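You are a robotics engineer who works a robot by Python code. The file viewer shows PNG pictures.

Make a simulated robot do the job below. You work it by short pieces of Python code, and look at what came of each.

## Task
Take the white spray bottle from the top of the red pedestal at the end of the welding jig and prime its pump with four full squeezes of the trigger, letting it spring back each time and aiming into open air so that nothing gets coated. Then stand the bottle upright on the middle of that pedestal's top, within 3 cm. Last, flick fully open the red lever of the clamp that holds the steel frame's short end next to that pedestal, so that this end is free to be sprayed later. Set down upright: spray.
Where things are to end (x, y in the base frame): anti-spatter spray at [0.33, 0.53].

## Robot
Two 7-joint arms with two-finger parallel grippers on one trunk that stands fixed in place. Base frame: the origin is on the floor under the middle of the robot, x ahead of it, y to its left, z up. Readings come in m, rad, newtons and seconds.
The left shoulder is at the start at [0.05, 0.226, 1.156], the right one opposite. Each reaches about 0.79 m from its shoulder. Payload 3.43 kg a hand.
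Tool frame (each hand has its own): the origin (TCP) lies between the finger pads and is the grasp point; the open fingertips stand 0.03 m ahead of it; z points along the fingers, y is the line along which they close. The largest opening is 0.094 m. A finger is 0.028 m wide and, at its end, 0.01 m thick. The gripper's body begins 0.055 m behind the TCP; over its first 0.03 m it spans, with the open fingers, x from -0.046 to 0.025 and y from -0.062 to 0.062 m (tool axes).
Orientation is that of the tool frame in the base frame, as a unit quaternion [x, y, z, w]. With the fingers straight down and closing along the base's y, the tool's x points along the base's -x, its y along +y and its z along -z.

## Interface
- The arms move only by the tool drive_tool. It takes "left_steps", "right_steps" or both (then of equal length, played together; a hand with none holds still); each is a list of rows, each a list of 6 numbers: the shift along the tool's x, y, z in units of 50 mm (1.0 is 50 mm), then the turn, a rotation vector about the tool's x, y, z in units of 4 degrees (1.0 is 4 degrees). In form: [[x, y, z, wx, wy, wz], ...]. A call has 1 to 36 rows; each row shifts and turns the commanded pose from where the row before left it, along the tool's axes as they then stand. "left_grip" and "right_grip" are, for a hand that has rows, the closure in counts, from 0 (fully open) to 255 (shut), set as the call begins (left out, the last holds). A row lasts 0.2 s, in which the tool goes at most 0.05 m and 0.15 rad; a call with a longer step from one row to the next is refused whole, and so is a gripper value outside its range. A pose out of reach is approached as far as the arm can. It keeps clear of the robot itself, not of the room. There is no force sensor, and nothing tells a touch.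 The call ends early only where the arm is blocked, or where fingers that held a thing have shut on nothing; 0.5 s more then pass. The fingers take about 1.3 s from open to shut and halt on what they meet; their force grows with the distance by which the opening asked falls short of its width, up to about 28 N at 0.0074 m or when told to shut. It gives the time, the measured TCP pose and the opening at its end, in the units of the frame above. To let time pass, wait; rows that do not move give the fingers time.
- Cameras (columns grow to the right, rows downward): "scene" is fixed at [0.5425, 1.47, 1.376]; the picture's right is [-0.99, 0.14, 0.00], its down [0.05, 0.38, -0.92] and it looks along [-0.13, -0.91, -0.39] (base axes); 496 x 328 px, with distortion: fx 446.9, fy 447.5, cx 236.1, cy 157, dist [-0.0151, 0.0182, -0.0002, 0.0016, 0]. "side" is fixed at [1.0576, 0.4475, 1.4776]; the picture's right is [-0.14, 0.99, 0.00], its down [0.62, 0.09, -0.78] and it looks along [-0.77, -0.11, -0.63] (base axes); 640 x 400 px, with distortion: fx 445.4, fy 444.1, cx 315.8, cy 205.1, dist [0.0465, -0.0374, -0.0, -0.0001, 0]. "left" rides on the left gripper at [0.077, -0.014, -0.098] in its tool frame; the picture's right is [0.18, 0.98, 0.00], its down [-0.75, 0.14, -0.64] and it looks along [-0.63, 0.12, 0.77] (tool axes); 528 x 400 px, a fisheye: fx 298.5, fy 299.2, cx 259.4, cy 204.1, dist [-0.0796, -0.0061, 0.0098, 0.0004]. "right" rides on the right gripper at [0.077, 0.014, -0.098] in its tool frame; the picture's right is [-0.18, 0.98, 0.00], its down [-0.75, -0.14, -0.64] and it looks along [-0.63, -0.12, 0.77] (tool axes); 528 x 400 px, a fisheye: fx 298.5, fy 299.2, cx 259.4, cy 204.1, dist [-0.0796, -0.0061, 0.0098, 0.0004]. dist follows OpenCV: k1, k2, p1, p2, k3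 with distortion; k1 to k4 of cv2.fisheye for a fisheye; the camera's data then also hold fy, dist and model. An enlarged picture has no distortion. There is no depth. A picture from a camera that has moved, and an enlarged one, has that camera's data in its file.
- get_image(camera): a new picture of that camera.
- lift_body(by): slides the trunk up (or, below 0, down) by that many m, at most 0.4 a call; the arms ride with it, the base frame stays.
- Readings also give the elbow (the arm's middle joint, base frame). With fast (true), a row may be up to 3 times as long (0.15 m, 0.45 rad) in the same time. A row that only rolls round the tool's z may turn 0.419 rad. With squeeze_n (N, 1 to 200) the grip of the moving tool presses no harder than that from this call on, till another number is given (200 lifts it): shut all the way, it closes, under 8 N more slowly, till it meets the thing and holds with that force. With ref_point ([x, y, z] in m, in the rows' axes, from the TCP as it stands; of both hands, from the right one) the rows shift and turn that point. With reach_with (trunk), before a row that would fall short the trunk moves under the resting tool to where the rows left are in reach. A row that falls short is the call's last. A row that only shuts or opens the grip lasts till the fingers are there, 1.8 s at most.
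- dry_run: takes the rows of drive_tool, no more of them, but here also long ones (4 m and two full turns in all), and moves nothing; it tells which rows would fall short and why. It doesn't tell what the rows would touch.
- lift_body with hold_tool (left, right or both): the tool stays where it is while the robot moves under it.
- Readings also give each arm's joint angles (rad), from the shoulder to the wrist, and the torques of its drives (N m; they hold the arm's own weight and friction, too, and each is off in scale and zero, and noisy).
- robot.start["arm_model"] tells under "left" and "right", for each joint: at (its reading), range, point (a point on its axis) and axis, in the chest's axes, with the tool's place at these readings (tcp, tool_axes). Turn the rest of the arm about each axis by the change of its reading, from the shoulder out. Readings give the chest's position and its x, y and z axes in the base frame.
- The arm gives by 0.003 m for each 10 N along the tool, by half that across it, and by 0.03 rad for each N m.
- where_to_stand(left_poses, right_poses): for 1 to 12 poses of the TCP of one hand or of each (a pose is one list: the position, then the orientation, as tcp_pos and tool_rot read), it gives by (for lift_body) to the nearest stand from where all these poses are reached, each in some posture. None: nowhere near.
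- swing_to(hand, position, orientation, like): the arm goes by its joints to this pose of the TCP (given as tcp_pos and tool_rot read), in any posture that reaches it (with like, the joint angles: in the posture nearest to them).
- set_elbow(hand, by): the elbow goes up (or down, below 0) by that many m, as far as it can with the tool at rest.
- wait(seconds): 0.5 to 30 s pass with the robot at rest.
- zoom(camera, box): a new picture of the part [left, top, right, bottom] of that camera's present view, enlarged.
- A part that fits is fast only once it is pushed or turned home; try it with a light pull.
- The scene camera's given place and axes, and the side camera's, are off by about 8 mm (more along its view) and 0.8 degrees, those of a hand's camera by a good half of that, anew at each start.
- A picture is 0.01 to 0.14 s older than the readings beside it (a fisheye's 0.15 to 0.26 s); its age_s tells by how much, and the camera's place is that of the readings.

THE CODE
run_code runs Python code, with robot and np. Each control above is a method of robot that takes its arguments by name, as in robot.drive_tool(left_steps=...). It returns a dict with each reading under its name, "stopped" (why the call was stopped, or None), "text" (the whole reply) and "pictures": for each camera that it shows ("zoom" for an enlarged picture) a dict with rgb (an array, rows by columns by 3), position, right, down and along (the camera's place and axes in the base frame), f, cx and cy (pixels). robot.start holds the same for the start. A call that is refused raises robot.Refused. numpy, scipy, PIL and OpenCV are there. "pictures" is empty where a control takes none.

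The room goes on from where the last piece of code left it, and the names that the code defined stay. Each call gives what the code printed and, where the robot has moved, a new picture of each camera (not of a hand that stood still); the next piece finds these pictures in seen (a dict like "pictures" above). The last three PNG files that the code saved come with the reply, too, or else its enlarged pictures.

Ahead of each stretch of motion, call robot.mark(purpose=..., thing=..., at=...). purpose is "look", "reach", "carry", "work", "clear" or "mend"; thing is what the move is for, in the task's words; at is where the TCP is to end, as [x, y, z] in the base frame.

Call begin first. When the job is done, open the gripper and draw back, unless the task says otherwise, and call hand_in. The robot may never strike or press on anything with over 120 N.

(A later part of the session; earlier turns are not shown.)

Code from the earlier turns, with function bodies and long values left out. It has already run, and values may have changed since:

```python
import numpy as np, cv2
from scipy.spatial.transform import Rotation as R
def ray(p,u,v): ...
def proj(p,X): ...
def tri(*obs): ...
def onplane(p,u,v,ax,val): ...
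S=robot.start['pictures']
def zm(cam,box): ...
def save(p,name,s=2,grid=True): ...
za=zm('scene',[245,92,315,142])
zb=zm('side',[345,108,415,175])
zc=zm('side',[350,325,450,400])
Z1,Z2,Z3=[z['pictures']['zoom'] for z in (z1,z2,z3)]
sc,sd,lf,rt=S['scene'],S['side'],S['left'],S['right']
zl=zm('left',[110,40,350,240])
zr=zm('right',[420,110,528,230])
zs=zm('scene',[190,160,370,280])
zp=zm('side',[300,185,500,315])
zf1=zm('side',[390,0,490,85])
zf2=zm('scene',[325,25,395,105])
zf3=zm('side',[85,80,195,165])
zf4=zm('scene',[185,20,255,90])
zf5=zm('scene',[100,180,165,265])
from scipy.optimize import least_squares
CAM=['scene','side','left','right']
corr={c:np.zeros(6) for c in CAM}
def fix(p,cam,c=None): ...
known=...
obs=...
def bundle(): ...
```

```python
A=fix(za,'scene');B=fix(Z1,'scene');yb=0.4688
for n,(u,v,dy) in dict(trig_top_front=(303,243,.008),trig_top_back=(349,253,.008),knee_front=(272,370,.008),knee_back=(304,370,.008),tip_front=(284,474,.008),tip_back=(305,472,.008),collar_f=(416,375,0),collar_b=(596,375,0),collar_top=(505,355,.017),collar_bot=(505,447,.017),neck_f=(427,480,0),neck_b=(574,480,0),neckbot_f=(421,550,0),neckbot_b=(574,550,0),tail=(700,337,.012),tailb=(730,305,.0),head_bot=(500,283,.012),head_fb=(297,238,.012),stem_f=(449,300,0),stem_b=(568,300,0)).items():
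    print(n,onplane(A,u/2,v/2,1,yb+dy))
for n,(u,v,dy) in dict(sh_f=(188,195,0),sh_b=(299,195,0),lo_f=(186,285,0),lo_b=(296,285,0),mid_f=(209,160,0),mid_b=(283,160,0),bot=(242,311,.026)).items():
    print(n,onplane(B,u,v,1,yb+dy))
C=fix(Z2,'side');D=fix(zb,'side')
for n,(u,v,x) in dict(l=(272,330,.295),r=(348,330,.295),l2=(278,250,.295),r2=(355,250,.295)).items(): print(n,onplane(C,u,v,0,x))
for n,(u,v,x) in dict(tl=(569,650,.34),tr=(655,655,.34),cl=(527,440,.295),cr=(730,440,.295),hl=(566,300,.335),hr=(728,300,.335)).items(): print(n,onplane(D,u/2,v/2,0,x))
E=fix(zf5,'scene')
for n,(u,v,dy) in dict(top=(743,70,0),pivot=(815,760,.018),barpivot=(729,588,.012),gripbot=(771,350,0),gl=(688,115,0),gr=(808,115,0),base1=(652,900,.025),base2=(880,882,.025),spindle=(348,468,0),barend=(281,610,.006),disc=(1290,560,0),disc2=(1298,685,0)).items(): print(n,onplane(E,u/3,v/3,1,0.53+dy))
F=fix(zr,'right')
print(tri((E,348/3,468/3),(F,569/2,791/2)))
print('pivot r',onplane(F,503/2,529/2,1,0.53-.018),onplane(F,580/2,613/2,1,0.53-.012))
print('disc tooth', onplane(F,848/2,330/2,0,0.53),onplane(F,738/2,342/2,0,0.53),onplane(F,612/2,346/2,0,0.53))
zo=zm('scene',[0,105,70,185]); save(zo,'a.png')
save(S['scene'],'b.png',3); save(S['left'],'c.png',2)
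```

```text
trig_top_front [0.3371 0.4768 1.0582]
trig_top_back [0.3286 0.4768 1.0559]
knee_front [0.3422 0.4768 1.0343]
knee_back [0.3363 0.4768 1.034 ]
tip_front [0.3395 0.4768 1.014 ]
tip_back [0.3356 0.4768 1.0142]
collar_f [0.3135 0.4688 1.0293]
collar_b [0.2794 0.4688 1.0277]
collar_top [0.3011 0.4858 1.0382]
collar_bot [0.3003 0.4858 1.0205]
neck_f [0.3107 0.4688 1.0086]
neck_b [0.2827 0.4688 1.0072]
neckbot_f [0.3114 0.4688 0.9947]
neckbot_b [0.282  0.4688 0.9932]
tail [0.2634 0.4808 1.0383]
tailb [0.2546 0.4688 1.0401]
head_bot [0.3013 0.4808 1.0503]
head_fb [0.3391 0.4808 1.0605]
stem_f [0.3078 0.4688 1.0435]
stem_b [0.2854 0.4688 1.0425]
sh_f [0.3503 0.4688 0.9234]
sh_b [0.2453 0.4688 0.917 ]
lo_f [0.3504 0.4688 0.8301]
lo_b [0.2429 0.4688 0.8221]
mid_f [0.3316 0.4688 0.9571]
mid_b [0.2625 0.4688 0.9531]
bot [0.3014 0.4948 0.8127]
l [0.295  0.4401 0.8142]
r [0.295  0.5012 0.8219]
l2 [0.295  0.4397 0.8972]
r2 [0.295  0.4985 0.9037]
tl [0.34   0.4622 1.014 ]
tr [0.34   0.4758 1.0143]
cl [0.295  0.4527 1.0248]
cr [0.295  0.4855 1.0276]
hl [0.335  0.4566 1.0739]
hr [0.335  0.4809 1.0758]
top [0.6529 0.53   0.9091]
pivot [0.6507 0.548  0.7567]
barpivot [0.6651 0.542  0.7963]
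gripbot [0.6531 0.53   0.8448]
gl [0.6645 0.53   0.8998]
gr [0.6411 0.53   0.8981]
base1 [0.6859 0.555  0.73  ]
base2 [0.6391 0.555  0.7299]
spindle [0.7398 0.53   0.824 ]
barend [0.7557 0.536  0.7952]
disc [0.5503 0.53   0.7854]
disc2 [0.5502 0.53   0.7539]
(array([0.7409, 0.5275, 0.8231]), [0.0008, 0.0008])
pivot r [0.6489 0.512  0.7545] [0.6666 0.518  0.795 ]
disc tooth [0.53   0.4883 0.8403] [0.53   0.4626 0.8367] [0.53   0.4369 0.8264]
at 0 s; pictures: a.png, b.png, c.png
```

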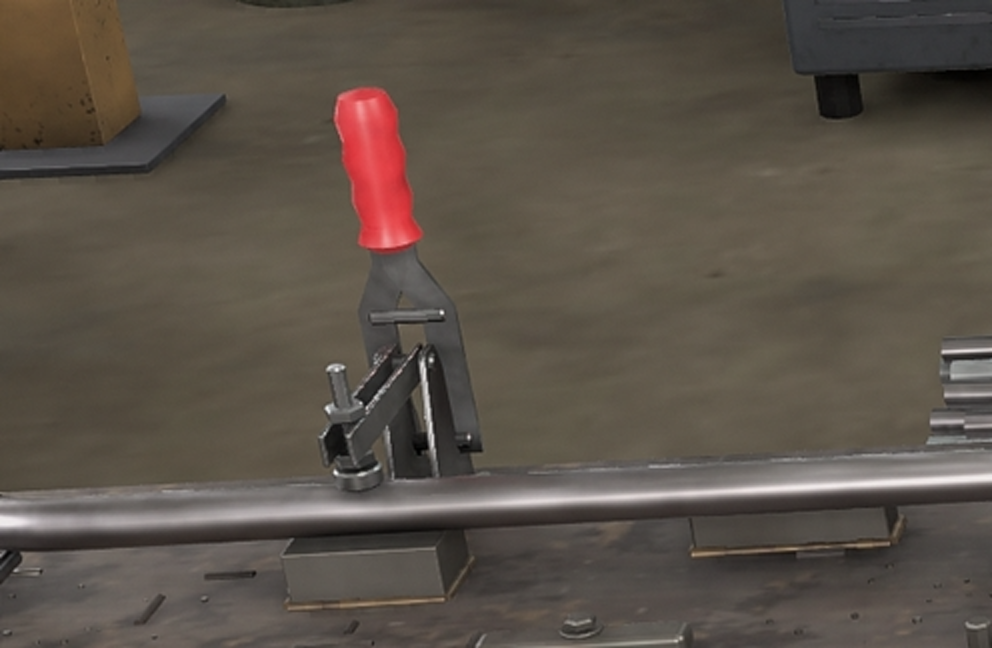

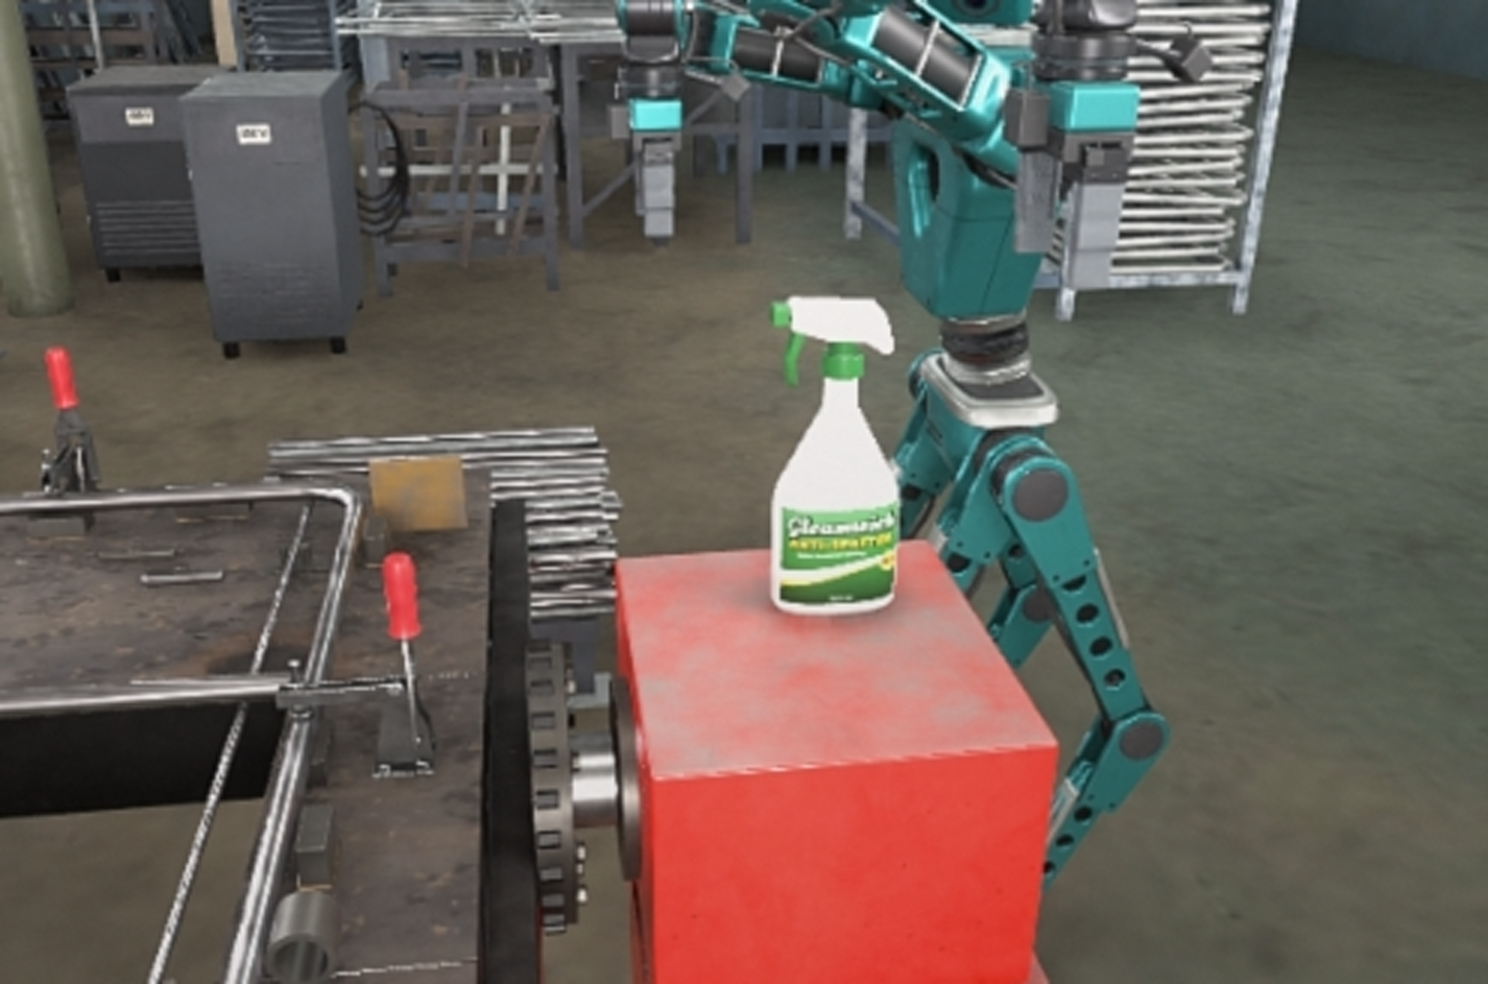

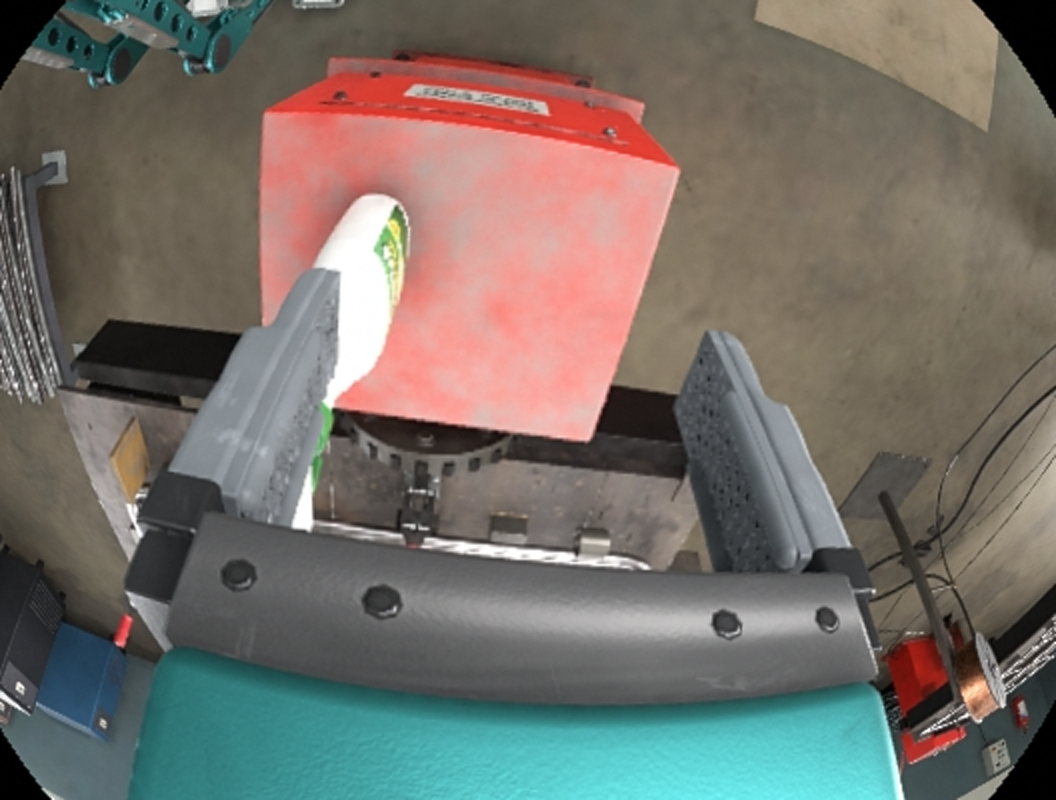

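```python
SC,SD,LF,RT=fix(sc,'scene'),fix(sd,'side'),fix(lf,'left'),fix(rt,'right')
print('jig corner',onplane(RT,210,165,2,0.73),onplane(SD,82,340,2,0.73),'beam',tri((RT,231,114),(SD,116,332)))
print('plate',tri((SD,148,334),(SC,153,152)),tri((SD,119,385),(SC,123,154)))
print('stack foot',onplane(RT,98,83,2,0))
for z in (0.2,0.3,0.4):
    print(z,[onplane(RT,u,v,2,z)[:2] for u,v in((75,82),(0,130),(50,240),(118,172))],[onplane(SC,u,v,2,z)[:2] for u,v in((90,149),(200,144),(206,200))])
print('other clamp',onplane(SC,19,117,2,0.909))
print('cardboard',[onplane(SD,u,v,2,0)[:2] for u,v in((484,254),(511,341),(636,236))])
AM=robot.start['arm_model']
def fk(h,q,chest=np.array([0.0004,-0.0006,1.1563])):
    m=AM[h];Rm=np.eye(3);t=np.zeros(3);pts=[];axs=[]
    for i in range(7):
        p=np.array(m['point'][i]);a=np.array(m['axis'][i]);a=a/np.linalg.norm(a)
        pts.append(Rm@p+t+chest);axs.append(Rm@a)
        Ri=R.from_rotvec(a*(q[i]-m['at'][i])).as_matrix()
        t=t+Rm@(p-Ri@p);Rm=Rm@Ri
    return Rm@np.array(m['tcp'])+t+chest,Rm@np.array(m['tool_axes']).T,np.array(pts),np.array(axs)
def rows_between(poses):
    out=[]
    for (p0,r0),(p1,r1) in zip(poses[:-1],poses[1:]):
        out.append([float(x) for x in list(r0.inv().apply(np.array(p1)-np.array(p0))/0.05)+list(np.degrees((r0.inv()*r1).as_rotvec())/4)])
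    return out
def pose(r,h): return np.array(r[h+'_tcp_pos']),R.from_quat(r[h+'_tool_rot'])
def Rz(d): return R.from_euler('z',d,degrees=True)
def Ry(d): return R.from_euler('y',d,degrees=True)
DOWN=R.from_quat([0,1,0,0])
st=robot.start
L0,R0=pose(st,'left'),pose(st,'right')
def plan(bx,by,zb0,psi):
    n=Rz(psi).apply([1,0,0]);s=Rz(psi).apply([0,1,0])
    Lp=(np.array([bx,by,zb0+0.264]),Rz(psi)*DOWN)
    Rr=Rz(psi+90)*Ry(-90)*DOWN
    Rp=np.array([bx,by,zb0+0.201])+0.014*n-0.008*s
    return Lp,(Rp-0.08*s,Rr),(Rp,Rr)
G=(np.array([0.2967,0.4688,1.076]),DOWN)
for args in [(0.42,0.08,0.84,-45),(0.44,0.02,0.84,-45),(0.44,0.08,0.84,-55)]:
    Lp,Rpre,Rp=plan(*args)
    try:
        r=robot.dry_run(left_steps=rows_between([L0,G,Lp,Lp]),right_steps=rows_between([R0,Rpre,Rpre,Rp]))
        print(args,r)
    except robot.Refused as e: print(e)
```

```text
jig corner [ 0.5939 -0.0754  0.73  ] [ 0.6062 -0.0637  0.73  ] beam (array([ 0.5372, -0.0376,  0.6642]), [0.0106, 0.0106])
plate (array([0.6275, 0.0983, 0.8121]), [0.0009, 0.0009]) (array([0.723 , 0.0938, 0.8098]), [0.0006, 0.0006])
stack foot [ 0.4645 -0.7068  0.    ]
0.2 [array([ 0.394 , -0.6809]), array([ 0.3927, -1.3219]), array([ 1.1799, -1.4559]), array([ 0.8452, -0.6564])] [array([ 1.1534, -1.5033]), array([ 0.3918, -1.4915]), array([ 0.412 , -0.6682])]
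0.3 [array([ 0.3879, -0.6041]), array([ 0.3868, -1.1792]), array([ 1.0929, -1.2993]), array([ 0.7927, -0.5821])] [array([ 1.1014, -1.2508]), array([ 0.4047, -1.24  ]), array([ 0.4231, -0.4868])]
0.4 [array([ 0.3819, -0.5273]), array([ 0.3809, -1.0364]), array([ 1.006 , -1.1427]), array([ 0.7402, -0.5079])] [array([ 1.0495, -0.9984]), array([ 0.4175, -0.9886]), array([ 0.4342, -0.3054])]
other clamp [ 1.0653 -0.0345  0.909 ]
cardboard [array([-0.5169,  1.0186]), array([-0.0518,  1.0487]), array([-0.7482,  1.7557])]
(0.42, 0.08, 0.84, -45) {'stopped': None, 'text': 'left hand would fall short: row 2, 3 (row 2: joint 2, 6 at its end (1 is at the shoulder); short by 0.32 m and 0.611 rad; no clear posture reaches the last pose from here; it does with the tool turned by [-0.367, 0.367, 0.0] rad about the base axes; with reach_with the robot looks for a place from which the rows are in reach)\nright hand would fall short: row 1, 2, 3 (row 1: joint 5 at its end (1 is at the shoulder); short by 0.019 m and 0.436 rad; another posture of the arm reaches the last pose; with reach_with the robot looks for a place from which the rows are in reach)', 'left hand would fall short': 'row 2, 3 (row 2: joint 2, 6 at its end (1 is at the shoulder); short by 0.32 m and 0.611 rad; no clear posture reaches the last pose from here; it does with the tool turned by [-0.367, 0.367, 0.0] rad about the base axes; with reach_with the robot looks for a place from which the rows are in reach)', 'right hand would fall short': 'row 1, 2, 3 (row 1: joint 5 at its end (1 is at the shoulder); short by 0.019 m and 0.436 rad; another posture of the arm reaches the last pose; with reach_with the robot looks for a place from which the rows are in reach)', 'pictures': {}}
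(0.44, 0.02, 0.84, -45) {'stopped': None, 'text': 'left hand would fall short: row 2, 3 (row 2: joint 2, 6 at its end (1 is at the shoulder); short by 0.383 m and 0.628 rad; no clear posture reaches the last pose from here; with reach_with the robot looks for a place from which the rows are in reach)', 'left hand would fall short': 'row 2, 3 (row 2: joint 2, 6 at its end (1 is at the shoulder); short by 0.383 m and 0.628 rad; no clear posture reaches the last pose from here; with reach_with the robot looks for a place from which the rows are in reach)', 'pictures': {}}
(0.44, 0.08, 0.84, -55) {'stopped': None, 'text': 'left hand would fall short: row 2, 3 (row 2: joint 2, 6 at its end (1 is at the shoulder); short by 0.326 m and 0.75 rad; no clear posture reaches the last pose from here; it does with the tool turned by [-0.297, 0.436, 0.0] rad about the base axes; with reach_with the robot looks for a place from which the rows are in reach)\nright hand would fall short: row 1, 2, 3 (row 1: joint 5 at its end (1 is at the shoulder); short by 0.014 m and 0.384 rad; another posture of the arm reaches the last pose; with reach_with the robot looks for a place from which the rows are in reach)', 'left hand would fall short': 'row 2, 3 (row 2: joint 2, 6 at its end (1 is at the shoulder); short by 0.326 m and 0.75 rad; no clear posture reaches the last pose from here; it does with the tool turned by [-0.297, 0.436, 0.0] rad about the base axes; with reach_with the robot looks for a place from which the rows are in reach)', 'right hand would fall short': 'row 1, 2, 3 (row 1: joint 5 at its end (1 is at the shoulder); short by 0.014 m and 0.384 rad; another posture of the arm reaches the last pose; with reach_with the robot looks for a place from which the rows are in reach)', 'pictures':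 {}}
at 0 s; pictures: scene, side
```

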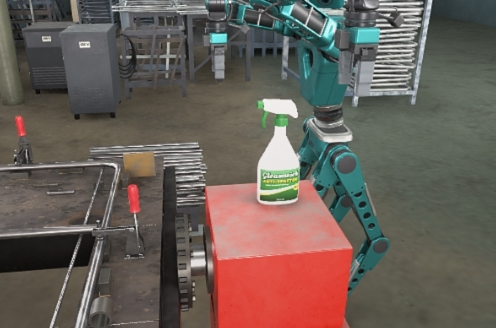

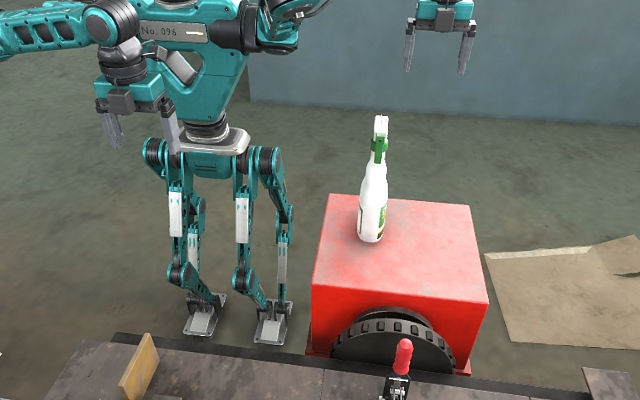

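```python
CH=np.array([0.0004,-0.0006,1.1563])
def ik(h,p,r,q0,chest=CH,it=100,lim=0.0):
    q=np.array(q0,float);rg=np.array(AM[h]['range']);Rt=r.as_matrix()
    for k in range(it):
        t,Rm,pts,axs=fk(h,q,chest)
        e=np.concatenate([p-t,0.25*R.from_matrix(Rt@Rm.T).as_rotvec()])
        if np.linalg.norm(e)<1e-4:break
        J=np.concatenate([np.cross(axs,t-pts).T,0.25*axs.T])
        free=np.ones(7,bool)
        for _ in range(3):
            Jf=J*free
            dq=Jf.T@np.linalg.solve(Jf@Jf.T+1e-4*np.eye(6),e)
            bad=((q<=rg[:,0]+lim+1e-6)&(dq<0))|((q>=rg[:,1]-lim-1e-6)&(dq>0))
            if not bad.any():break
            free&=~bad
        m=np.abs(dq).max()
        if m>0.3:dq*=0.3/m
        q=np.clip(q+dq,rg[:,0]+lim,rg[:,1]-lim)
    return q,np.linalg.norm(e)
def enum(h,p,r,n=60,chest=CH):
    rg=np.array(AM[h]['range']);rng=np.random.default_rng(0);sol=[]
    for i in range(n):
        q,e=ik(h,np.array(p),r,rng.uniform(rg[:,0],rg[:,1]),chest,40)
        if e<1e-3 and all(np.abs(q-s).max()>0.35 for s in sol): sol.append(q)
    for q in sorted(sol,key=lambda q:q[0]):
        print('   q',np.round(q,2),'elbow',np.round(fk(h,q,chest)[2][3],2),'margin',round(float(np.minimum(q-rg[:,0],rg[:,1]-q).min()),2))
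    return sol
print('head');enum('left',*G)
for th in (0,30):
    print('body',th);enum('left',[0.285,0.4688,0.90],Ry(-90+th)*DOWN)
    print('body front',th);enum('left',[0.42,0.08,0.95],Rz(-45)*Ry(-90+th)*DOWN)
print('head front');enum('left',[0.38,0.2,1.1],Rz(-45)*DOWN)
print('right');enum('right',[0.42,0.08,1.05],Rz(45)*Ry(-90)*DOWN)
```

```text
head
   q [-1.15  1.44  1.57  1.97 -1.45  1.97 -2.84] elbow [0.03 0.53 1.15] margin 0.0
   q [-0.89  1.44  1.34  1.97  1.67 -2.01  0.3 ] elbow [0.04 0.53 1.14] margin 0.0
   q [ 0.09  2.56 -0.55  1.97  2.5  -1.02 -0.22] elbow [0.05 0.4  1.41] margin 0.0
   q [ 0.13  2.5  -0.52  1.97 -0.72  1.07  2.99] elbow [0.04 0.42 1.39] margin 0.01
   q [ 0.38  2.17 -0.45  1.97  2.09 -1.37  0.1 ] elbow [0.01 0.48 1.32] margin 0.39
   q [ 0.89  1.81 -0.64  1.97  1.82 -1.76  0.26] elbow [0.01 0.52 1.21] margin 0.25
   q [ 1.62 -0.17  1.24  1.97  1.39  1.86  1.3 ] elbow [0.35 0.19 1.18] margin 0.14
   q [ 1.77  1.7  -1.38  1.97  1.71 -1.94  0.29] elbow [0.03 0.53 1.16] margin 0.06
   q [ 2.   -0.23  1.58  1.97  1.15  1.49  1.42] elbow [0.32 0.18 1.28] margin 0.17
   q [ 2.15 -0.22  1.71  1.97 -2.09 -1.36 -1.66] elbow [0.3  0.18 1.32] margin 0.18
   q [ 2.24  1.7  -1.8   1.97  1.67 -2.01  0.3 ] elbow [0.04 0.53 1.14] margin 0.0
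   q [ 2.48 -0.12  2.01  1.97  0.74  1.08  1.72] elbow [0.24 0.21 1.39] margin 0.28
   q [ 2.79  0.08  2.27  1.97 -2.86 -0.9  -1.03] elbow [0.17 0.26 1.43] margin 0.0
   q [ 2.97  0.26  2.42  1.97 -0.09  0.87  2.44] elbow [0.12 0.31 1.44] margin 0.0
body 0
   q [-1.15  1.97 -0.55  2.    1.87  1.8  -0.21] elbow [0.16 0.51 1.19] margin 0.0
   q [-1.11  0.6   0.57  2.   -2.69 -0.46 -2.76] elbow [-0.16  0.41  1.03] margin 0.04
   q [-0.83  0.27  0.73  2.    2.47 -0.51 -1.82] elbow [-0.15  0.32  0.95] margin 0.32
   q [-0.67  0.11  0.86  2.   -1.04  0.69  1.6 ] elbow [-0.13  0.27  0.91] margin 0.48
   q [-0.43 -0.06  1.05  2.    1.81 -0.97 -1.39] elbow [-0.07  0.22  0.88] margin 0.34
   q [-0.35 -0.1   1.11  2.   -1.39  1.06  1.77] elbow [-0.05  0.21  0.87] margin 0.3
   q [-0.2   1.74 -1.25  2.    1.66  1.47 -0.27] elbow [0.06 0.53 1.19] margin 0.51
   q [ 0.25  1.73 -1.64  2.    1.61  1.39 -0.27] elbow [0.04 0.53 1.18] margin 0.51
   q [ 0.44  1.74 -1.81  2.   -1.55 -1.36  2.87] elbow [0.03 0.53 1.18] margin 0.14
   q [ 0.47 -0.19  1.83  2.    1.2  -1.9  -1.45] elbow [0.18 0.19 0.88] margin 0.11
   q [ 0.58 -0.15  1.93  2.   -2.03  2.01  1.64] elbow [0.21 0.2  0.9 ] margin 0.0
   q [ 1.4   1.92 -2.55  2.   -1.74 -1.07  2.89] elbow [-0.04  0.51  1.16] margin 0.02
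   q [ 2.05  2.56 -2.56  2.    0.36  0.45  0.45] elbow [-0.16  0.4   1.03] margin 0.0
   q [ 2.05  2.56 -2.57  2.   -2.78 -0.45 -2.69] elbow [-0.16  0.4   1.03] margin 0.0
   q [ 2.05  1.21  2.56  2.   -1.3  -1.76  2.92] elbow [0.14 0.51 1.19] margin 0.0
   q [ 2.32  1.31  2.4   2.    1.75  1.63 -0.25] elbow [0.11 0.52 1.19] margin 0.16
   q [ 2.97  1.4   1.87  2.    1.65  1.46 -0.27] elbow [0.06 0.53 1.19] margin 0.0
body front 0
   q [-0.21 -0.02 -0.03  2.18  1.17 -0.85 -1.03] elbow [0.01 0.22 0.86] margin 0.34
   q [-0.18 -0.4   0.19  2.18 -2.06  1.2   1.91] elbow [0.02 0.11 0.88] margin 0.0
   q [-0.18 -0.4   0.2   2.18  1.08 -1.2  -1.23] elbow [0.02 0.11 0.88] margin 0.0
   q [-0.17  0.3  -0.21  2.18 -1.97  0.55  2.31] elbow [0.02 0.31 0.87] margin 0.34
   q [-0.02  0.66 -0.5   2.18 -2.34  0.2   2.91] elbow [0.06 0.4  0.91] margin 0.09
   q [ 0.03  0.72 -0.58  2.18 -2.68  0.15 -2.99] elbow [0.07 0.42 0.92] margin 0.01
   q [ 0.13  0.82 -0.72  2.18 -0.34 -0.14  1.02] elbow [0.09 0.44 0.94] margin 0.34
   q [ 0.23  0.88 -0.84  2.18  2.38  0.19 -1.65] elbow [0.11 0.45 0.96] margin 0.34
   q [ 0.31  0.93 -0.94  2.18 -0.93 -0.24  1.7 ] elbow [0.12 0.46 0.97] margin 0.34
   q [ 0.48  0.98 -1.15  2.18  2.06  0.34 -1.22] elbow [0.14 0.47 1.  ] margin 0.34
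   q [ 0.82  1.03 -1.53  2.18 -1.17 -0.51  2.12] elbow [0.18 0.47 1.04] margin 0.34
   q [ 0.85  1.03 -1.57  2.18  1.97  0.53 -1.01] elbow [0.18 0.47 1.04] margin 0.34
   q [ 1.44  0.9  -2.26  2.18 -1.16 -0.87  2.35] elbow [0.25 0.45 1.12] margin 0.3
   q [ 1.51  0.86 -2.35  2.18  1.99  0.92 -0.76] elbow [0.26 0.45 1.13] margin 0.22
body 30
   q [-1.13  0.6   0.85  2.22  1.33 -0.43 -0.37] elbow [-0.16  0.41  1.04] margin 0.02
   q [-0.89  0.41  0.88  2.23 -1.84  0.71  2.63] elbow [-0.15  0.36  0.97] margin 0.27
   q [-0.64  0.23  0.96  2.22  1.24 -1.   -0.63] elbow [-0.11  0.31  0.92] margin 0.29
   q [-0.58  0.19  0.98  2.23 -1.92  1.07  2.49] elbow [-0.1  0.3  0.9] margin 0.29
   q [-0.28  2.1  -1.14  2.22  1.89  0.99 -0.19] elbow [0.1  0.5  1.29] margin 0.29
   q [-0.22  2.09 -1.17  2.22 -1.25 -0.96  2.94] elbow [0.09 0.5  1.29] margin 0.06
   q [ 0.12 -0.11  1.38  2.22  0.91 -1.76 -1.03] elbow [0.09 0.21 0.85] margin 0.24
   q [ 0.19  2.04 -1.43  2.22 -1.3  -0.76  2.86] elbow [0.03 0.51 1.27] margin 0.14
   q [ 0.2   2.04 -1.43  2.22  1.84  0.76 -0.28] elbow [0.03 0.51 1.27] margin 0.29
   q [ 0.38 -0.14  1.55  2.23 -2.41  1.96  1.92] elbow [0.16 0.2  0.87] margin 0.05
   q [ 1.32  2.17 -2.12  2.22 -1.22 -0.2   2.48] elbow [-0.1   0.49  1.19] margin 0.29
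   q [ 1.57  2.27 -2.22  2.22 -0.04 -0.06  1.2 ] elbow [-0.13  0.47  1.14] margin 0.29
   q [1.59 0.32 2.23 2.22 2.46 2.   0.46] elbow [0.33 0.34 1.15] margin 0.01
   q [ 1.61  2.29 -2.24  2.22 -2.71  0.07 -2.42] elbow [-0.14  0.46  1.14] margin 0.15
   q [ 1.68  2.33 -2.26  2.22 -2.16  0.11 -3.  ] elbow [-0.15  0.46  1.12] margin 0.0
   q [ 1.82  2.41 -2.28  2.22  1.25 -0.23 -0.2 ] elbow [-0.16  0.44  1.09] margin 0.15
   q [ 1.97  0.61  2.29  2.22 -0.98 -1.66 -3.  ] elbow [0.28 0.41 1.24] margin 0.0
   q [ 1.98  2.53 -2.29  2.22 -1.82  0.4   2.79] elbow [-0.16  0.41  1.05] margin 0.04
   q [ 2.37  0.86  2.23  2.22  2.    1.31 -0.05] elbow [0.19 0.47 1.28] margin 0.29
   q [ 2.68  0.99  2.1   2.23 -1.22 -1.1   3.  ] elbow [0.13 0.49 1.29] margin 0.01
   q [ 2.97  1.06  1.94  2.22  1.88  0.93 -0.21] elbow [0.08 0.5  1.29] margin 0.0
body front 30
   q [-1.05  2.54  0.48  2.31  2.73  0.67 -0.84] elbow [0.28 0.39 1.27] margin 0.02
   q [-1.04  2.57  0.47  2.31 -0.43 -0.68  2.33] elbow [0.28 0.38 1.27] margin 0.0
   q [ 0.03 -0.4   0.08  2.31 -2.72  1.63  2.32] elbow [0.08 0.11 0.88] margin 0.0
   q [ 0.03 -0.4   0.08  2.31  0.42 -1.63 -0.82] elbow [0.08 0.11 0.88] margin 0.0
   q [ 0.04  0.06 -0.14  2.31  0.59 -1.4  -0.41] elbow [0.08 0.24 0.85] margin 0.2
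   q [ 0.09  0.27 -0.25  2.31 -2.5   1.27  2.92] elbow [0.1  0.3  0.86] margin 0.09
   q [ 0.16  0.48 -0.39  2.31  0.66 -1.13 -0.03] elbow [0.11 0.36 0.89] margin 0.2
   q [ 0.26  0.65 -0.54  2.31 -2.48  1.01 -2.99] elbow [0.13 0.4  0.92] margin 0.01
   q [ 0.56  0.9  -0.9   2.31 -2.56  0.82 -2.65] elbow [0.17 0.45 0.99] margin 0.2
   q [ 1.19  1.02 -1.61  2.31 -2.8   0.64 -2.13] elbow [0.21 0.47 1.09] margin 0.06
   q [ 1.62  0.95 -2.09  2.31  0.09 -0.58  1.45] elbow [0.24 0.46 1.16] margin 0.2
   q [ 2.    0.72 -2.54  2.31  2.85  0.62 -1.07] elbow [0.27 0.42 1.24] margin 0.01
head front
   q [-1.14  2.23  1.52  2.    1.93 -1.72  0.33] elbow [0.24 0.45 1.24] margin 0.01
   q [-0.6   2.39  0.84  2.   -0.95  1.36 -3.  ] elbow [0.19 0.42 1.34] margin 0.0
   q [-0.41  2.57  0.57  2.    2.38 -1.18 -0.02] elbow [0.17 0.38 1.39] margin 0.0
   q [ 1.56  0.84 -1.09  2.   -1.37  2.   -2.73] elbow [0.27 0.44 1.16] margin 0.0
   q [ 1.6   0.86 -1.14  2.    1.79 -1.97  0.41] elbow [0.26 0.44 1.17] margin 0.03
   q [ 1.91  0.91 -1.51  2.   -1.24  1.77 -2.79] elbow [0.24 0.45 1.22] margin 0.21
   q [ 2.42  0.82 -2.13  2.   -1.03  1.46 -2.94] elbow [0.2  0.44 1.31] margin 0.06
   q [ 2.62  0.69 -2.41  2.    2.26 -1.29  0.08] elbow [0.18 0.41 1.36] margin 0.16
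right
   q [-0.07 -0.4  -0.47  2.19 -2.78  0.89  2.5 ] elbow [ 0.05 -0.1   0.88] margin 0.0
   q [-0.07 -0.4  -0.47  2.19  0.36 -0.89 -0.64] elbow [ 0.05 -0.1   0.88] margin 0.0
   q [ 0.15 -0.06 -0.65  2.19  0.2  -0.78 -0.1 ] elbow [ 0.11 -0.2   0.86] margin 0.33
   q [ 0.78  0.42 -1.22  2.19 -0.26 -0.8   1.06] elbow [ 0.26 -0.33  0.96] margin 0.33
   q [ 0.83  0.43 -1.27  2.19  2.86  0.82 -2.01] elbow [ 0.26 -0.34  0.97] margin 0.0
   q [ 1.35  0.46 -1.77  2.19  2.73  0.99 -1.42] elbow [ 0.32 -0.34  1.09] margin 0.13
   q [ 1.41  0.45 -1.82  2.19 -0.42 -1.01  1.77] elbow [ 0.33 -0.34  1.11] margin 0.33
   q [ 2.21 -0.16 -2.55  2.19 -0.28 -1.39  2.8 ] elbow [ 0.3  -0.17  1.32] margin 0.01
at 0 s; pictures: none, as the robot has not moved
```

```python
qL=np.array(st['left_joint angles']);qR=np.array(st['right_joint angles'])
def track(h,poses,q,n=12,chest=CH):
    for (p0,r0),(p1,r1) in zip(poses[:-1],poses[1:]):
        rv=(r0.inv()*r1).as_rotvec()
        for s in np.linspace(0,1,n+1)[1:]:
            q,e=ik(h,p0+(p1-p0)*s,r0*R.from_rotvec(rv*s),q,chest)
    return np.round(q,2),round(float(e),4),np.round(fk(h,q,chest)[2][3],2)
for args in [(0.42,0.32,0.84,-60),(0.45,0.28,0.84,-65),(0.45,0.24,0.84,-65),(0.48,0.22,0.84,-70),(0.48,0.16,0.84,-70),(0.52,0.12,0.84,-70)]:
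    Lp,Rpre,Rp=plan(*args)
    r=robot.dry_run(left_steps=rows_between([L0,G,Lp,Lp]),right_steps=rows_between([R0,R0,Rpre,Rp]))
    print(args,r['text']);print('   ',track('left',[L0,G,Lp],qL),track('right',[R0,Rpre,Rp],qR))
```

```text
(0.42, 0.32, 0.84, -60) right hand would fall short: row 2, 3 (row 2: joint 2, 5 at its end (1 is at the shoulder); short by 0.027 m and 0.192 rad; no clear posture reaches the last pose from here; it does with the tool turned by [-0.087, 0.157, 0.192] rad about the base axes; with reach_with the robot looks for a place from which the rows are in reach)
    (array([ 1.66, -0.4 ,  1.23,  1.61,  1.46,  2.01,  0.85]), 0.0507, array([0.34, 0.12, 1.19])) (array([ 1.71, -0.4 , -1.87,  1.48, -2.86,  1.3 , -1.29]), 0.0622, array([ 0.32, -0.09,  1.19]))
(0.45, 0.28, 0.84, -65) left hand would fall short: row 2, 3 (row 2: the arm would meet the robot's body; short by 0.007 m and 0.035 rad; another posture of the arm reaches the last pose; with reach_with the robot looks for a place from which the rows are in reach)
right hand would fall short: row 2, 3 (row 2: joint 2, 5 at its end (1 is at the shoulder); short by 0.013 m and 0.105 rad; another posture of the arm reaches the last pose; with reach_with the robot looks for a place from which the rows are in reach)
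    (array([ 1.73, -0.4 ,  1.34,  1.37,  1.47,  2.01,  1.  ]), 0.0694, array([0.33, 0.12, 1.21])) (array([ 1.84, -0.4 , -2.03,  1.52, -2.86,  1.31, -1.04]), 0.0347, array([ 0.32, -0.09,  1.22]))
(0.45, 0.24, 0.84, -65) left hand would fall short: row 2, 3 (row 2: the arm would meet the robot's body; short by 0.09 m and 0.367 rad; another posture of the arm reaches the last pose; with reach_with the robot looks for a place from which the rows are in reach)
right hand would fall short: row 2, 3 (row 2: joint 2, 5 at its end (1 is at the shoulder); short by 0.003 m and 0.035 rad; another posture of the arm reaches the last pose; with reach_with the robot looks for a place from which the rows are in reach)
    (array([ 1.85, -0.4 ,  1.53,  1.19,  1.36,  2.01,  1.18]), 0.0952, array([0.33, 0.12, 1.24])) (array([ 1.92, -0.4 , -2.14,  1.62, -2.86,  1.38, -0.88]), 0.0164, array([ 0.31, -0.09,  1.24]))
(0.48, 0.22, 0.84, -70) left hand would fall short: row 2, 3 (row 2: the arm would meet the robot's body; short by 0.089 m and 0.349 rad; another posture of the arm reaches the last pose; with reach_with the robot looks for a place from which the rows are in reach)
    (array([ 1.83, -0.4 ,  1.53,  1.01,  1.42,  2.01,  1.29]), 0.0857, array([0.33, 0.12, 1.23])) (array([ 1.89, -0.4 , -2.19,  1.56, -2.86,  1.41, -0.86]), 0.0054, array([ 0.31, -0.09,  1.23]))
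(0.48, 0.16, 0.84, -70) left hand would fall short: row 2, 3 (row 2: the arm would meet the robot's body; short by 0.217 m and 0.733 rad; another posture of the arm reaches the last pose; with reach_with the robot looks for a place from which the rows are in reach)
    (array([ 2.38, -0.4 ,  2.57,  1.28,  0.74,  1.48,  1.53]), 0.0608, array([0.26, 0.12, 1.35])) (array([ 2.02, -0.34, -2.32,  1.77, -2.86,  1.45, -0.66]), 0.0001, array([ 0.31, -0.11,  1.27]))
(0.52, 0.12, 0.84, -70) left hand would fall short: row 2, 3 (row 2: the arm would meet the robot's body; short by 0.235 m and 0.681 rad; another posture of the arm reaches the last pose; with reach_with the robot looks for a place from which the rows are in reach)
    (array([ 2.22, -0.4 ,  2.57,  0.91,  0.73,  1.6 ,  1.76]), 0.0544, array([0.29, 0.12, 1.31])) (array([ 2.14, -0.36, -2.51,  1.78, -2.86,  1.32, -0.43]), 0.0001, array([ 0.29, -0.11,  1.29]))
at 0 s; pictures: scene, side
```

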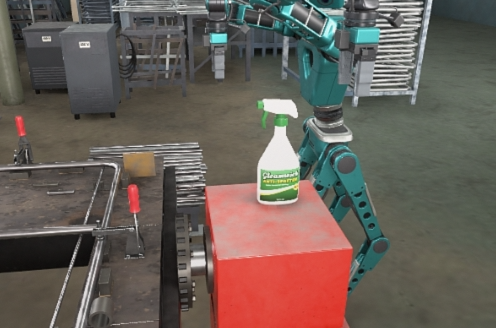

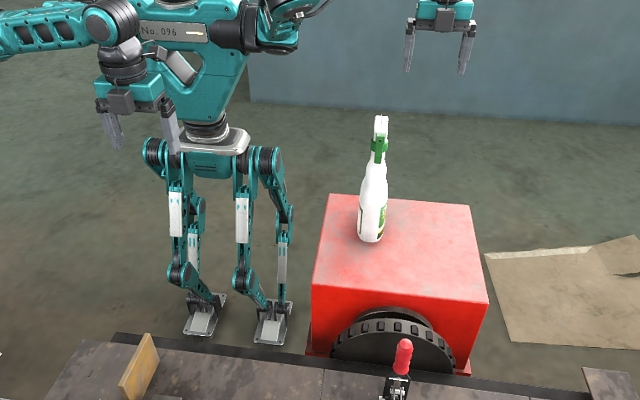

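```python
def hand_pts(w=0.094,cy=-0.014):
    P_=[]
    for s in(-1,1):
        for z in np.linspace(-0.055,0.03,6):
            for x in(-.014,.014):
                for t in(0,0.012): P_.append([x,s*(w/2+t),z])
    for z in(-0.055,-0.085,-0.11):
        for x in(-0.025,0,0.025):
            for y in np.linspace(-.062,.062,7):P_.append([x,y,z])
        for y in(-.02,0,.02):P_.append([-.046,y,z])
    for d in np.vstack([np.eye(3),-np.eye(3)]): P_.append(np.array([0.083,cy,-0.108])+0.02*d)
    return np.array(P_)
def d_box(X,lo,hi):
    d=np.maximum(np.array(lo)-X,X-np.array(hi));return np.linalg.norm(np.maximum(d,0),axis=1)+np.minimum(d.max(1),0)
def d_bottle(X,c):
    Y=X-np.array([c[0],c[1],0.812]);ds=[d_box(Y,[-.054,-.029,0],[.054,.029,.112]),d_box(Y,[-.043,-.017,.2],[.059,.017,.272])]
    for h,a,b in((.13,.052,.028),(.145,.043,.026),(.16,.035,.023),(.18,.027,.02),(.21,.016,.016)): ds.append(d_box(Y,[-a,-b,0],[a,b,h]))
    return np.min(ds,0)
def clear(h,q,c=(0.2967,0.4688),w=0.094,chest=CH):
    t,Rm,pts,_=fk(h,q,chest);H=hand_pts(w)@Rm.T+t
    arm=np.vstack([np.linspace(pts[1],pts[3],8),np.linspace(pts[3],pts[5],8),np.linspace(pts[5],t-0.12*Rm[:,2],3)])
    ped=lambda X:d_box(X,[.178,.36,0],[.478,.70,.812])
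    return t,pts[3],round(min(d_bottle(H,c).min(),d_bottle(arm,c).min()-.055),3),round(min(ped(H).min(),ped(arm).min()-.055),3)
for th,roll in((0,180),(15,0),(15,180)):
    Rg=Ry(-90+th)*DOWN*Rz(roll)
    g=np.array([0.286,0.4688,0.905]);pre=g-0.10*Rg.apply([0,0,1])+[0,0,0.02]
    for seed in([-0.6,0.1,0.9,2.1,1.6,-0.8,1.9 if roll else -1.2],[-0.6,0.1,0.9,2.1,-1.5,0.8,-1.2 if roll else 1.9]):
        q1,e=ik('left',pre,Rg,seed)
        print(th,roll,np.round(q1,2),round(e,4),track('left',[(pre,Rg),(g,Rg)],q1))
        for s in np.linspace(0,1,9): print('    ',round(s,2),*clear('left',qL+(q1-qL)*s))
    print(robot.dry_run(left_steps=rows_between([L0,(pre,Rg),(g,Rg),(np.array([.42,.05,.95]),Rz(-45)*Rg)]))['text'])
```

```text
0 180 [-0.72 -0.11  1.17  2.07  2.15 -1.03  1.64] 0.0 (array([-0.55,  0.02,  0.95,  2.02,  1.93, -0.83,  1.72]), 0.0, array([-0.1 ,  0.25,  0.89]))
     0.0 [0.1618 0.5615 1.1556] [0.302  0.3049 1.3079] 0.09 0.314
     0.12 [0.1546 0.6188 1.1343] [0.3417 0.2933 1.2126] 0.105 0.271
     0.25 [0.1591 0.6651 1.1357] [0.3457 0.2815 1.1085] 0.041 0.252
     0.38 [0.1852 0.6909 1.1408] [0.313  0.2697 1.0089] -0.03 0.162
     0.5 [0.2266 0.6907 1.1298] [0.2472 0.2578 0.9264] -0.062 0.095
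     0.62 [0.2647 0.6633 1.0921] [0.1565 0.2458 0.8717] -0.017 0.049
     0.75 [0.2778 0.6123 1.0325] [0.0521 0.2338 0.852 ] 0.012 0.059
     0.88 [0.2516 0.5444 0.969 ] [-0.0527  0.2218  0.8699] -0.004 0.076
     1.0 [0.186  0.4688 0.925 ] [-0.1447  0.2098  0.9231] 0.032 0.082
0 180 [-0.72 -0.11  1.17  2.07 -0.99  1.04 -1.5 ] 0.0 (array([-0.55,  0.02,  0.96,  2.02, -1.22,  0.83, -1.42]), 0.0, array([-0.1 ,  0.25,  0.89]))
     0.0 [0.1618 0.5615 1.1556] [0.302  0.3049 1.3079] 0.09 0.314
     0.12 [0.1177 0.5391 1.1401] [0.3417 0.2932 1.2127] 0.112 0.288
     0.25 [0.0901 0.5174 1.159 ] [0.3457 0.2815 1.1087] 0.041 0.252
     0.38 [0.0971 0.4978 1.1902] [0.3131 0.2696 1.009 ] -0.03 0.162
     0.5 [0.1382 0.4818 1.2055] [0.2474 0.2577 0.9265] -0.062 0.095
     0.62 [0.1949 0.4705 1.183 ] [0.1568 0.2457 0.8718] -0.018 0.049
     0.75 [0.238  0.4645 1.1169] [0.0525 0.2337 0.852 ] -0.005 0.059
     0.88 [0.2399 0.4641 1.0213] [-0.0522  0.2216  0.8697] 0.012 0.09
     1.0 [0.186  0.4688 0.925 ] [-0.1442  0.2096  0.9227] 0.032 0.082
left hand would fall short: row 1, 2, 3 (row 1: joint 4 at its end (1 is at the shoulder); short by 0.172 m and 2.164 rad; another posture of the arm reaches the last pose; with reach_with the robot looks for a place from which the rows are in reach)
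15 0 [-0.86 -0.01  1.22  2.25  1.9  -0.96 -1.11] 0.0 (array([-0.67,  0.15,  0.93,  2.14,  1.58, -0.77, -0.99]), 0.0, array([-0.13,  0.29,  0.92]))
     0.0 [0.1618 0.5615 1.1556] [0.302  0.3049 1.3079] 0.09 0.314
     0.12 [0.1391 0.6109 1.1275] [0.3418 0.2971 1.2072] 0.11 0.278
     0.25 [0.1221 0.6512 1.1311] [0.3422 0.2893 1.0982] 0.032 0.24
     0.38 [0.1294 0.675  1.1502] [0.303  0.2815 0.996 ] -0.034 0.145
     0.5 [0.1638 0.6769 1.1608] [0.2289 0.2736 0.9145] -0.029 0.079
     0.62 [0.2107 0.6544 1.1427] [0.1299 0.2657 0.8653] 0.017 0.05
     0.75 [0.2447 0.6087 1.0905] [0.0194 0.2577 0.8552] 0.015 0.098
     0.88 [0.2413 0.5444 1.0174] [-0.0875  0.2498  0.886 ] 0.0 0.093
     1.0 [0.1894 0.4688 0.9509] [-0.1762  0.2418  0.9536] 0.033 0.118
15 0 [-0.87 -0.    1.21  2.25 -1.24  0.95  2.03] 0.0 (array([-0.68,  0.16,  0.92,  2.15, -1.56,  0.76,  2.15]), 0.0, array([-0.13,  0.29,  0.92]))
     0.0 [0.1618 0.5615 1.1556] [0.302  0.3049 1.3079] 0.09 0.314
     0.12 [0.1039 0.5332 1.138 ] [0.3418 0.2973 1.2068] 0.11 0.301
     0.25 [0.068  0.504  1.1663] [0.342  0.2896 1.0975] 0.031 0.239
     0.38 [0.0775 0.4776 1.2102] [0.3023 0.2819 0.9951] -0.035 0.144
     0.5 [0.1295 0.4574 1.2326] [0.2277 0.2741 0.9137] -0.029 0.078
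     0.62 [0.1977 0.4459 1.2085] [0.1281 0.2664 0.8649] -0.005 0.05
     0.75 [0.2458 0.4444 1.1363] [0.0172 0.2585 0.8555] 0.011 0.099
     0.88 [0.2454 0.4526 1.0386] [-0.0898  0.2507  0.8873] 0.008 0.099
     1.0 [0.1894 0.4688 0.9509] [-0.1781  0.2429  0.9559] 0.033 0.118
left hand would fall short: row 3 (row 3: joint 1, 3 at its end (1 is at the shoulder); short by 0.16 m and 0.279 rad; another posture of the arm reaches the last pose; with reach_with the robot looks for a place from which the rows are in reach)
15 180 [-0.86 -0.01  1.22  2.25  1.9  -0.96  2.03] 0.0 (array([-0.67,  0.15,  0.93,  2.15,  1.58, -0.77,  2.15]), 0.0, array([-0.13,  0.29,  0.92]))
     0.0 [0.1618 0.5615 1.1556] [0.302  0.3049 1.3079] 0.09 0.314
     0.12 [0.1391 0.6109 1.1275] [0.3418 0.2971 1.2072] 0.105 0.266
     0.25 [0.1221 0.6512 1.131 ] [0.3422 0.2893 1.0982] 0.032 0.24
     0.38 [0.1294 0.675  1.1501] [0.3029 0.2815 0.9959] -0.034 0.145
     0.5 [0.1638 0.6768 1.1607] [0.2288 0.2736 0.9144] -0.029 0.079
     0.62 [0.2107 0.6544 1.1427] [0.1298 0.2657 0.8652] 0.017 0.05
     0.75 [0.2447 0.6087 1.0905] [0.0192 0.2577 0.8552] 0.032 0.098
     0.88 [0.2413 0.5444 1.0174] [-0.0877  0.2498  0.8861] 0.0 0.137
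     1.0 [0.1894 0.4688 0.9509] [-0.1763  0.2418  0.9538] 0.033 0.118
15 180 [-0.87 -0.    1.21  2.25 -1.24  0.95 -1.11] 0.0 (array([-0.68,  0.16,  0.92,  2.15, -1.56,  0.76, -0.99]), 0.0, array([-0.13,  0.29,  0.92]))
     0.0 [0.1618 0.5615 1.1556] [0.302  0.3049 1.3079] 0.09 0.314
     0.12 [0.1039 0.5332 1.138 ] [0.3418 0.2972 1.2069] 0.11 0.291
     0.25 [0.0681 0.5039 1.1663] [0.3421 0.2896 1.0976] 0.031 0.239
     0.38 [0.0775 0.4775 1.2101] [0.3024 0.2818 0.9952] -0.035 0.144
     0.5 [0.1295 0.4573 1.2326] [0.2278 0.274  0.9138] -0.029 0.078
     0.62 [0.1977 0.4458 1.2084] [0.1284 0.2662 0.8649] 0.01 0.05
     0.75 [0.2458 0.4443 1.1362] [0.0175 0.2584 0.8555] -0.01 0.099
     0.88 [0.2454 0.4525 1.0386] [-0.0895  0.2505  0.8871] -0.002 0.144
     1.0 [0.1894 0.4688 0.9509] [-0.1778  0.2426  0.9556] 0.033 0.118
left hand would fall short: row 1, 2, 3 (row 1: joint 4 at its end (1 is at the shoulder); short by 0.145 m and 2.007 rad; another posture of the arm reaches the last pose; with reach_with the robot looks for a place from which the rows are in reach)
at 0 s; pictures: scene, side
```

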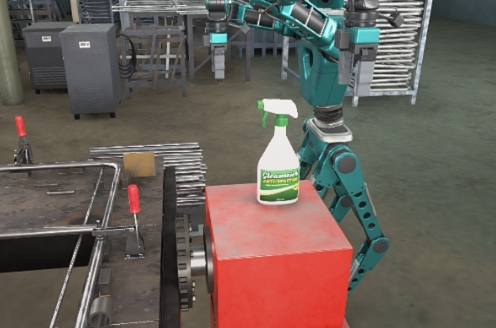

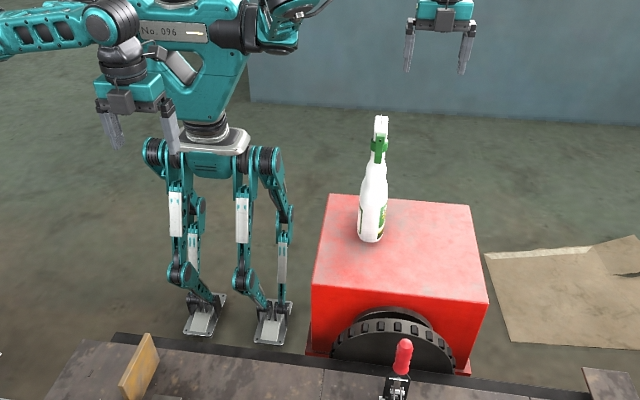

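```python
from scipy.optimize import minimize
import time
def rodr(a,th):
    K=np.array([[0,-a[2],a[1]],[a[2],0,-a[0]],[-a[1],a[0],0]]);return np.eye(3)+np.sin(th)*K+(1-np.cos(th))*K@K
AMn={h:(np.array(m['point']),np.array(m['axis'])/np.linalg.norm(m['axis'],axis=1)[:,None],np.array(m['at']),np.array(m['tcp']),np.array(m['tool_axes']).T) for h,m in AM.items()}
def fk(h,q,chest=CH):
    Pn,An,at,tcp,ta=AMn[h];Rm=np.eye(3);t=np.zeros(3);pts=np.zeros((7,3));axs=np.zeros((7,3))
    for i in range(7):
        p=Pn[i];pts[i]=Rm@p+t+chest;axs[i]=Rm@An[i]
        Ri=rodr(An[i],q[i]-at[i]);t=t+Rm@(p-Ri@p);Rm=Rm@Ri
    return Rm@tcp+t+chest,Rm@ta,pts,axs
HP=hand_pts()
def clr(h,q,c=(0.2967,0.4688),chest=CH,HP=HP):
    t,Rm,pts,_=fk(h,q,chest);H=HP@Rm.T+t
    arm=np.vstack([np.linspace(pts[1],pts[3],8),np.linspace(pts[3],pts[5],12),np.linspace(pts[5],t-0.12*Rm[:,2],3)])
    X=np.vstack([H,arm]);rad=np.r_[np.zeros(len(H)),np.full(len(arm),.055)]
    return t,pts[3],(d_bottle(X,c)-rad).min(),(d_box(X,[.178,.36,0],[.478,.70,.812])-rad).min()
Rg=Ry(-75)*DOWN;pre=np.array([0.195,0.4688,0.93])
def cost(q1,v=False):
    o=[clr('left',qL+(q1-qL)*s) for s in np.linspace(0,1,14)]
    T=np.array([a[0] for a in o]);cb=np.array([min(a[2],a[3]) for a in o])
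    t,Rm,pts,_=fk('left',q1)
    ang=(R.from_matrix(Rm).inv()*Rg).magnitude()
    L=np.linalg.norm(np.diff(T,axis=0),axis=1).sum()+np.linalg.norm(t-pre)
    if v:
        print(np.round(q1,2),'L',round(L,3),'ang',round(ang,2),'toolz',Rm[:,2])
        for a in o:print('    ',a[0],a[1],round(a[2],3),round(a[3],3))
    return L+0.1*ang**2+300*(np.maximum(0.055-cb,0)**2).sum()+300*max(0.27-pts[3][1],0)**2+0.002*((q1-qL)**2).sum()
t0=time.time()
bnd=[(-1.0,0.0),(-0.2,1.2),(-0.5,2.3),(0.8,2.4),(-2.7,2.7),(-1.9,1.9),(-2.8,2.8)]
SOL=[]
for seed in([-0.9,0.3,1.8,2.0,1.9,-1.0,-1.1],[-0.9,0.3,1.8,2.0,-1.0,1.0,2.0],[-0.3,0.1,0.3,2.35,0,1.0,0.5]):
    s=minimize(cost,seed,bounds=bnd,method='SLSQP',options=dict(maxiter=40));SOL.append(s.x);print(s.fun,time.time()-t0);cost(s.x,True)
```

```text
5.700212004699437 0.6716017723083496
[-1.    0.37  2.3   2.4   1.6  -1.75 -0.16] L 0.848 ang 0.83 toolz [ 0.5277  0.5513 -0.6462]
     [0.1618 0.5615 1.1556] [0.302  0.3049 1.3079] 0.09 0.314
     [0.1352 0.5948 1.1056] [0.33   0.3092 1.2426] 0.11 0.258
     [0.0945 0.6235 1.0744] [0.3413 0.3133 1.1727] 0.058 0.245
     [0.0481 0.6463 1.0649] [0.3354 0.3173 1.1024] -0.005 0.238
     [0.0053 0.6625 1.0764] [0.3129 0.3212 1.0358] -0.033 0.172
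     [-0.0258  0.6714  1.1047] [0.2751 0.3249 0.9768] -0.003 0.114
     [-0.0399  0.6728  1.1423] [0.2245 0.3284 0.929 ] 0.029 0.066
     [-0.0352  0.6669  1.1798] [0.1641 0.3318 0.8948] 0.071 0.034
     [-0.0148  0.6543  1.2082] [0.0975 0.335  0.8764] 0.124 0.051
     [0.0143 0.636  1.2211] [0.0288 0.3381 0.8745] 0.182 0.108
     [0.0425 0.613  1.2161] [-0.038   0.3411  0.8891] 0.212 0.175
     [0.0601 0.5867 1.1964] [-0.0991  0.3439  0.9192] 0.19 0.239
     [0.0602 0.5581 1.17  ] [-0.1508  0.3466  0.9629] 0.157 0.288
     [0.041  0.5283 1.1479] [-0.1904  0.3492  1.0175] 0.162 0.307
5.451536953279507 1.412553310394287
[-1.    0.65  2.3   2.4  -1.06  1.9   2.8 ] L 0.727 ang 0.71 toolz [ 0.6514  0.0593 -0.7564]
     [0.1618 0.5615 1.1556] [0.302  0.3049 1.3079] 0.09 0.314
     [0.1256 0.5307 1.1065] [0.3281 0.3155 1.242 ] 0.098 0.261
     [0.0811 0.4969 1.0833] [0.3372 0.3258 1.1725] 0.056 0.259
     [0.0399 0.4631 1.0842] [0.329  0.3359 1.1036] -0.007 0.238
     [0.0109 0.4317 1.1033] [0.3044 0.3457 1.0397] -0.029 0.173
     [-0.0013  0.405   1.1317] [0.2654 0.3552 0.9846] -0.003 0.118
     [0.0035 0.3848 1.1606] [0.2148 0.3645 0.9414] 0.02 0.074
     [0.0216 0.3722 1.1828] [0.1561 0.3735 0.9124] 0.054 0.048
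     [0.0468 0.3676 1.1942] [0.0932 0.3821 0.8991] 0.105 0.067
     [0.0726 0.3708 1.1943] [0.0301 0.3905 0.9016] 0.163 0.118
     [0.0935 0.3809 1.186 ] [-0.0291  0.3986  0.9192] 0.164 0.178
     [0.1066 0.3964 1.1738] [-0.0811  0.4065  0.9503] 0.131 0.238
     [0.1119 0.4154 1.1628] [-0.1229  0.414   0.9922] 0.122 0.284
     [0.1119 0.4358 1.1573] [-0.1523  0.4213  1.0419] 0.124 0.306
0.8887869929842911 3.0099294185638428
[-0.13  0.17 -0.25  2.4   1.25  1.61 -2.47] L 0.576 ang 1.65 toolz [0.034  0.9355 0.3517]
     [0.1618 0.5615 1.1556] [0.302  0.3049 1.3079] 0.09 0.314
     [0.142  0.56   1.1633] [0.3238 0.3033 1.2649] 0.124 0.318
     [0.1295 0.5554 1.1765] [0.3384 0.3015 1.2188] 0.139 0.327
     [0.1253 0.5478 1.1922] [0.3452 0.2995 1.1707] 0.112 0.309
     [0.1294 0.5374 1.2077] [0.3441 0.2973 1.1219] 0.091 0.261
     [0.1412 0.5245 1.2203] [0.3349 0.2949 1.0737] 0.077 0.215
     [0.159  0.5092 1.2276] [0.3178 0.2924 1.0273] 0.072 0.171
     [0.1808 0.492  1.228 ] [0.293  0.2897 0.9842] 0.074 0.131
     [0.2043 0.473  1.2207] [0.2612 0.287  0.9455] 0.078 0.097
     [0.2269 0.4526 1.2055] [0.223  0.2841 0.9126] 0.057 0.071
     [0.2462 0.4311 1.1829] [0.1795 0.2812 0.8864] 0.053 0.053
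     [0.2602 0.4089 1.1541] [0.1319 0.2783 0.8679] 0.054 0.054
     [0.2673 0.3862 1.1208] [0.0815 0.2754 0.8577] 0.055 0.08
     [0.2664 0.3633 1.0852] [0.0297 0.2725 0.8563] 0.054 0.111
at 0 s; pictures: none, as the robot has not moved
```

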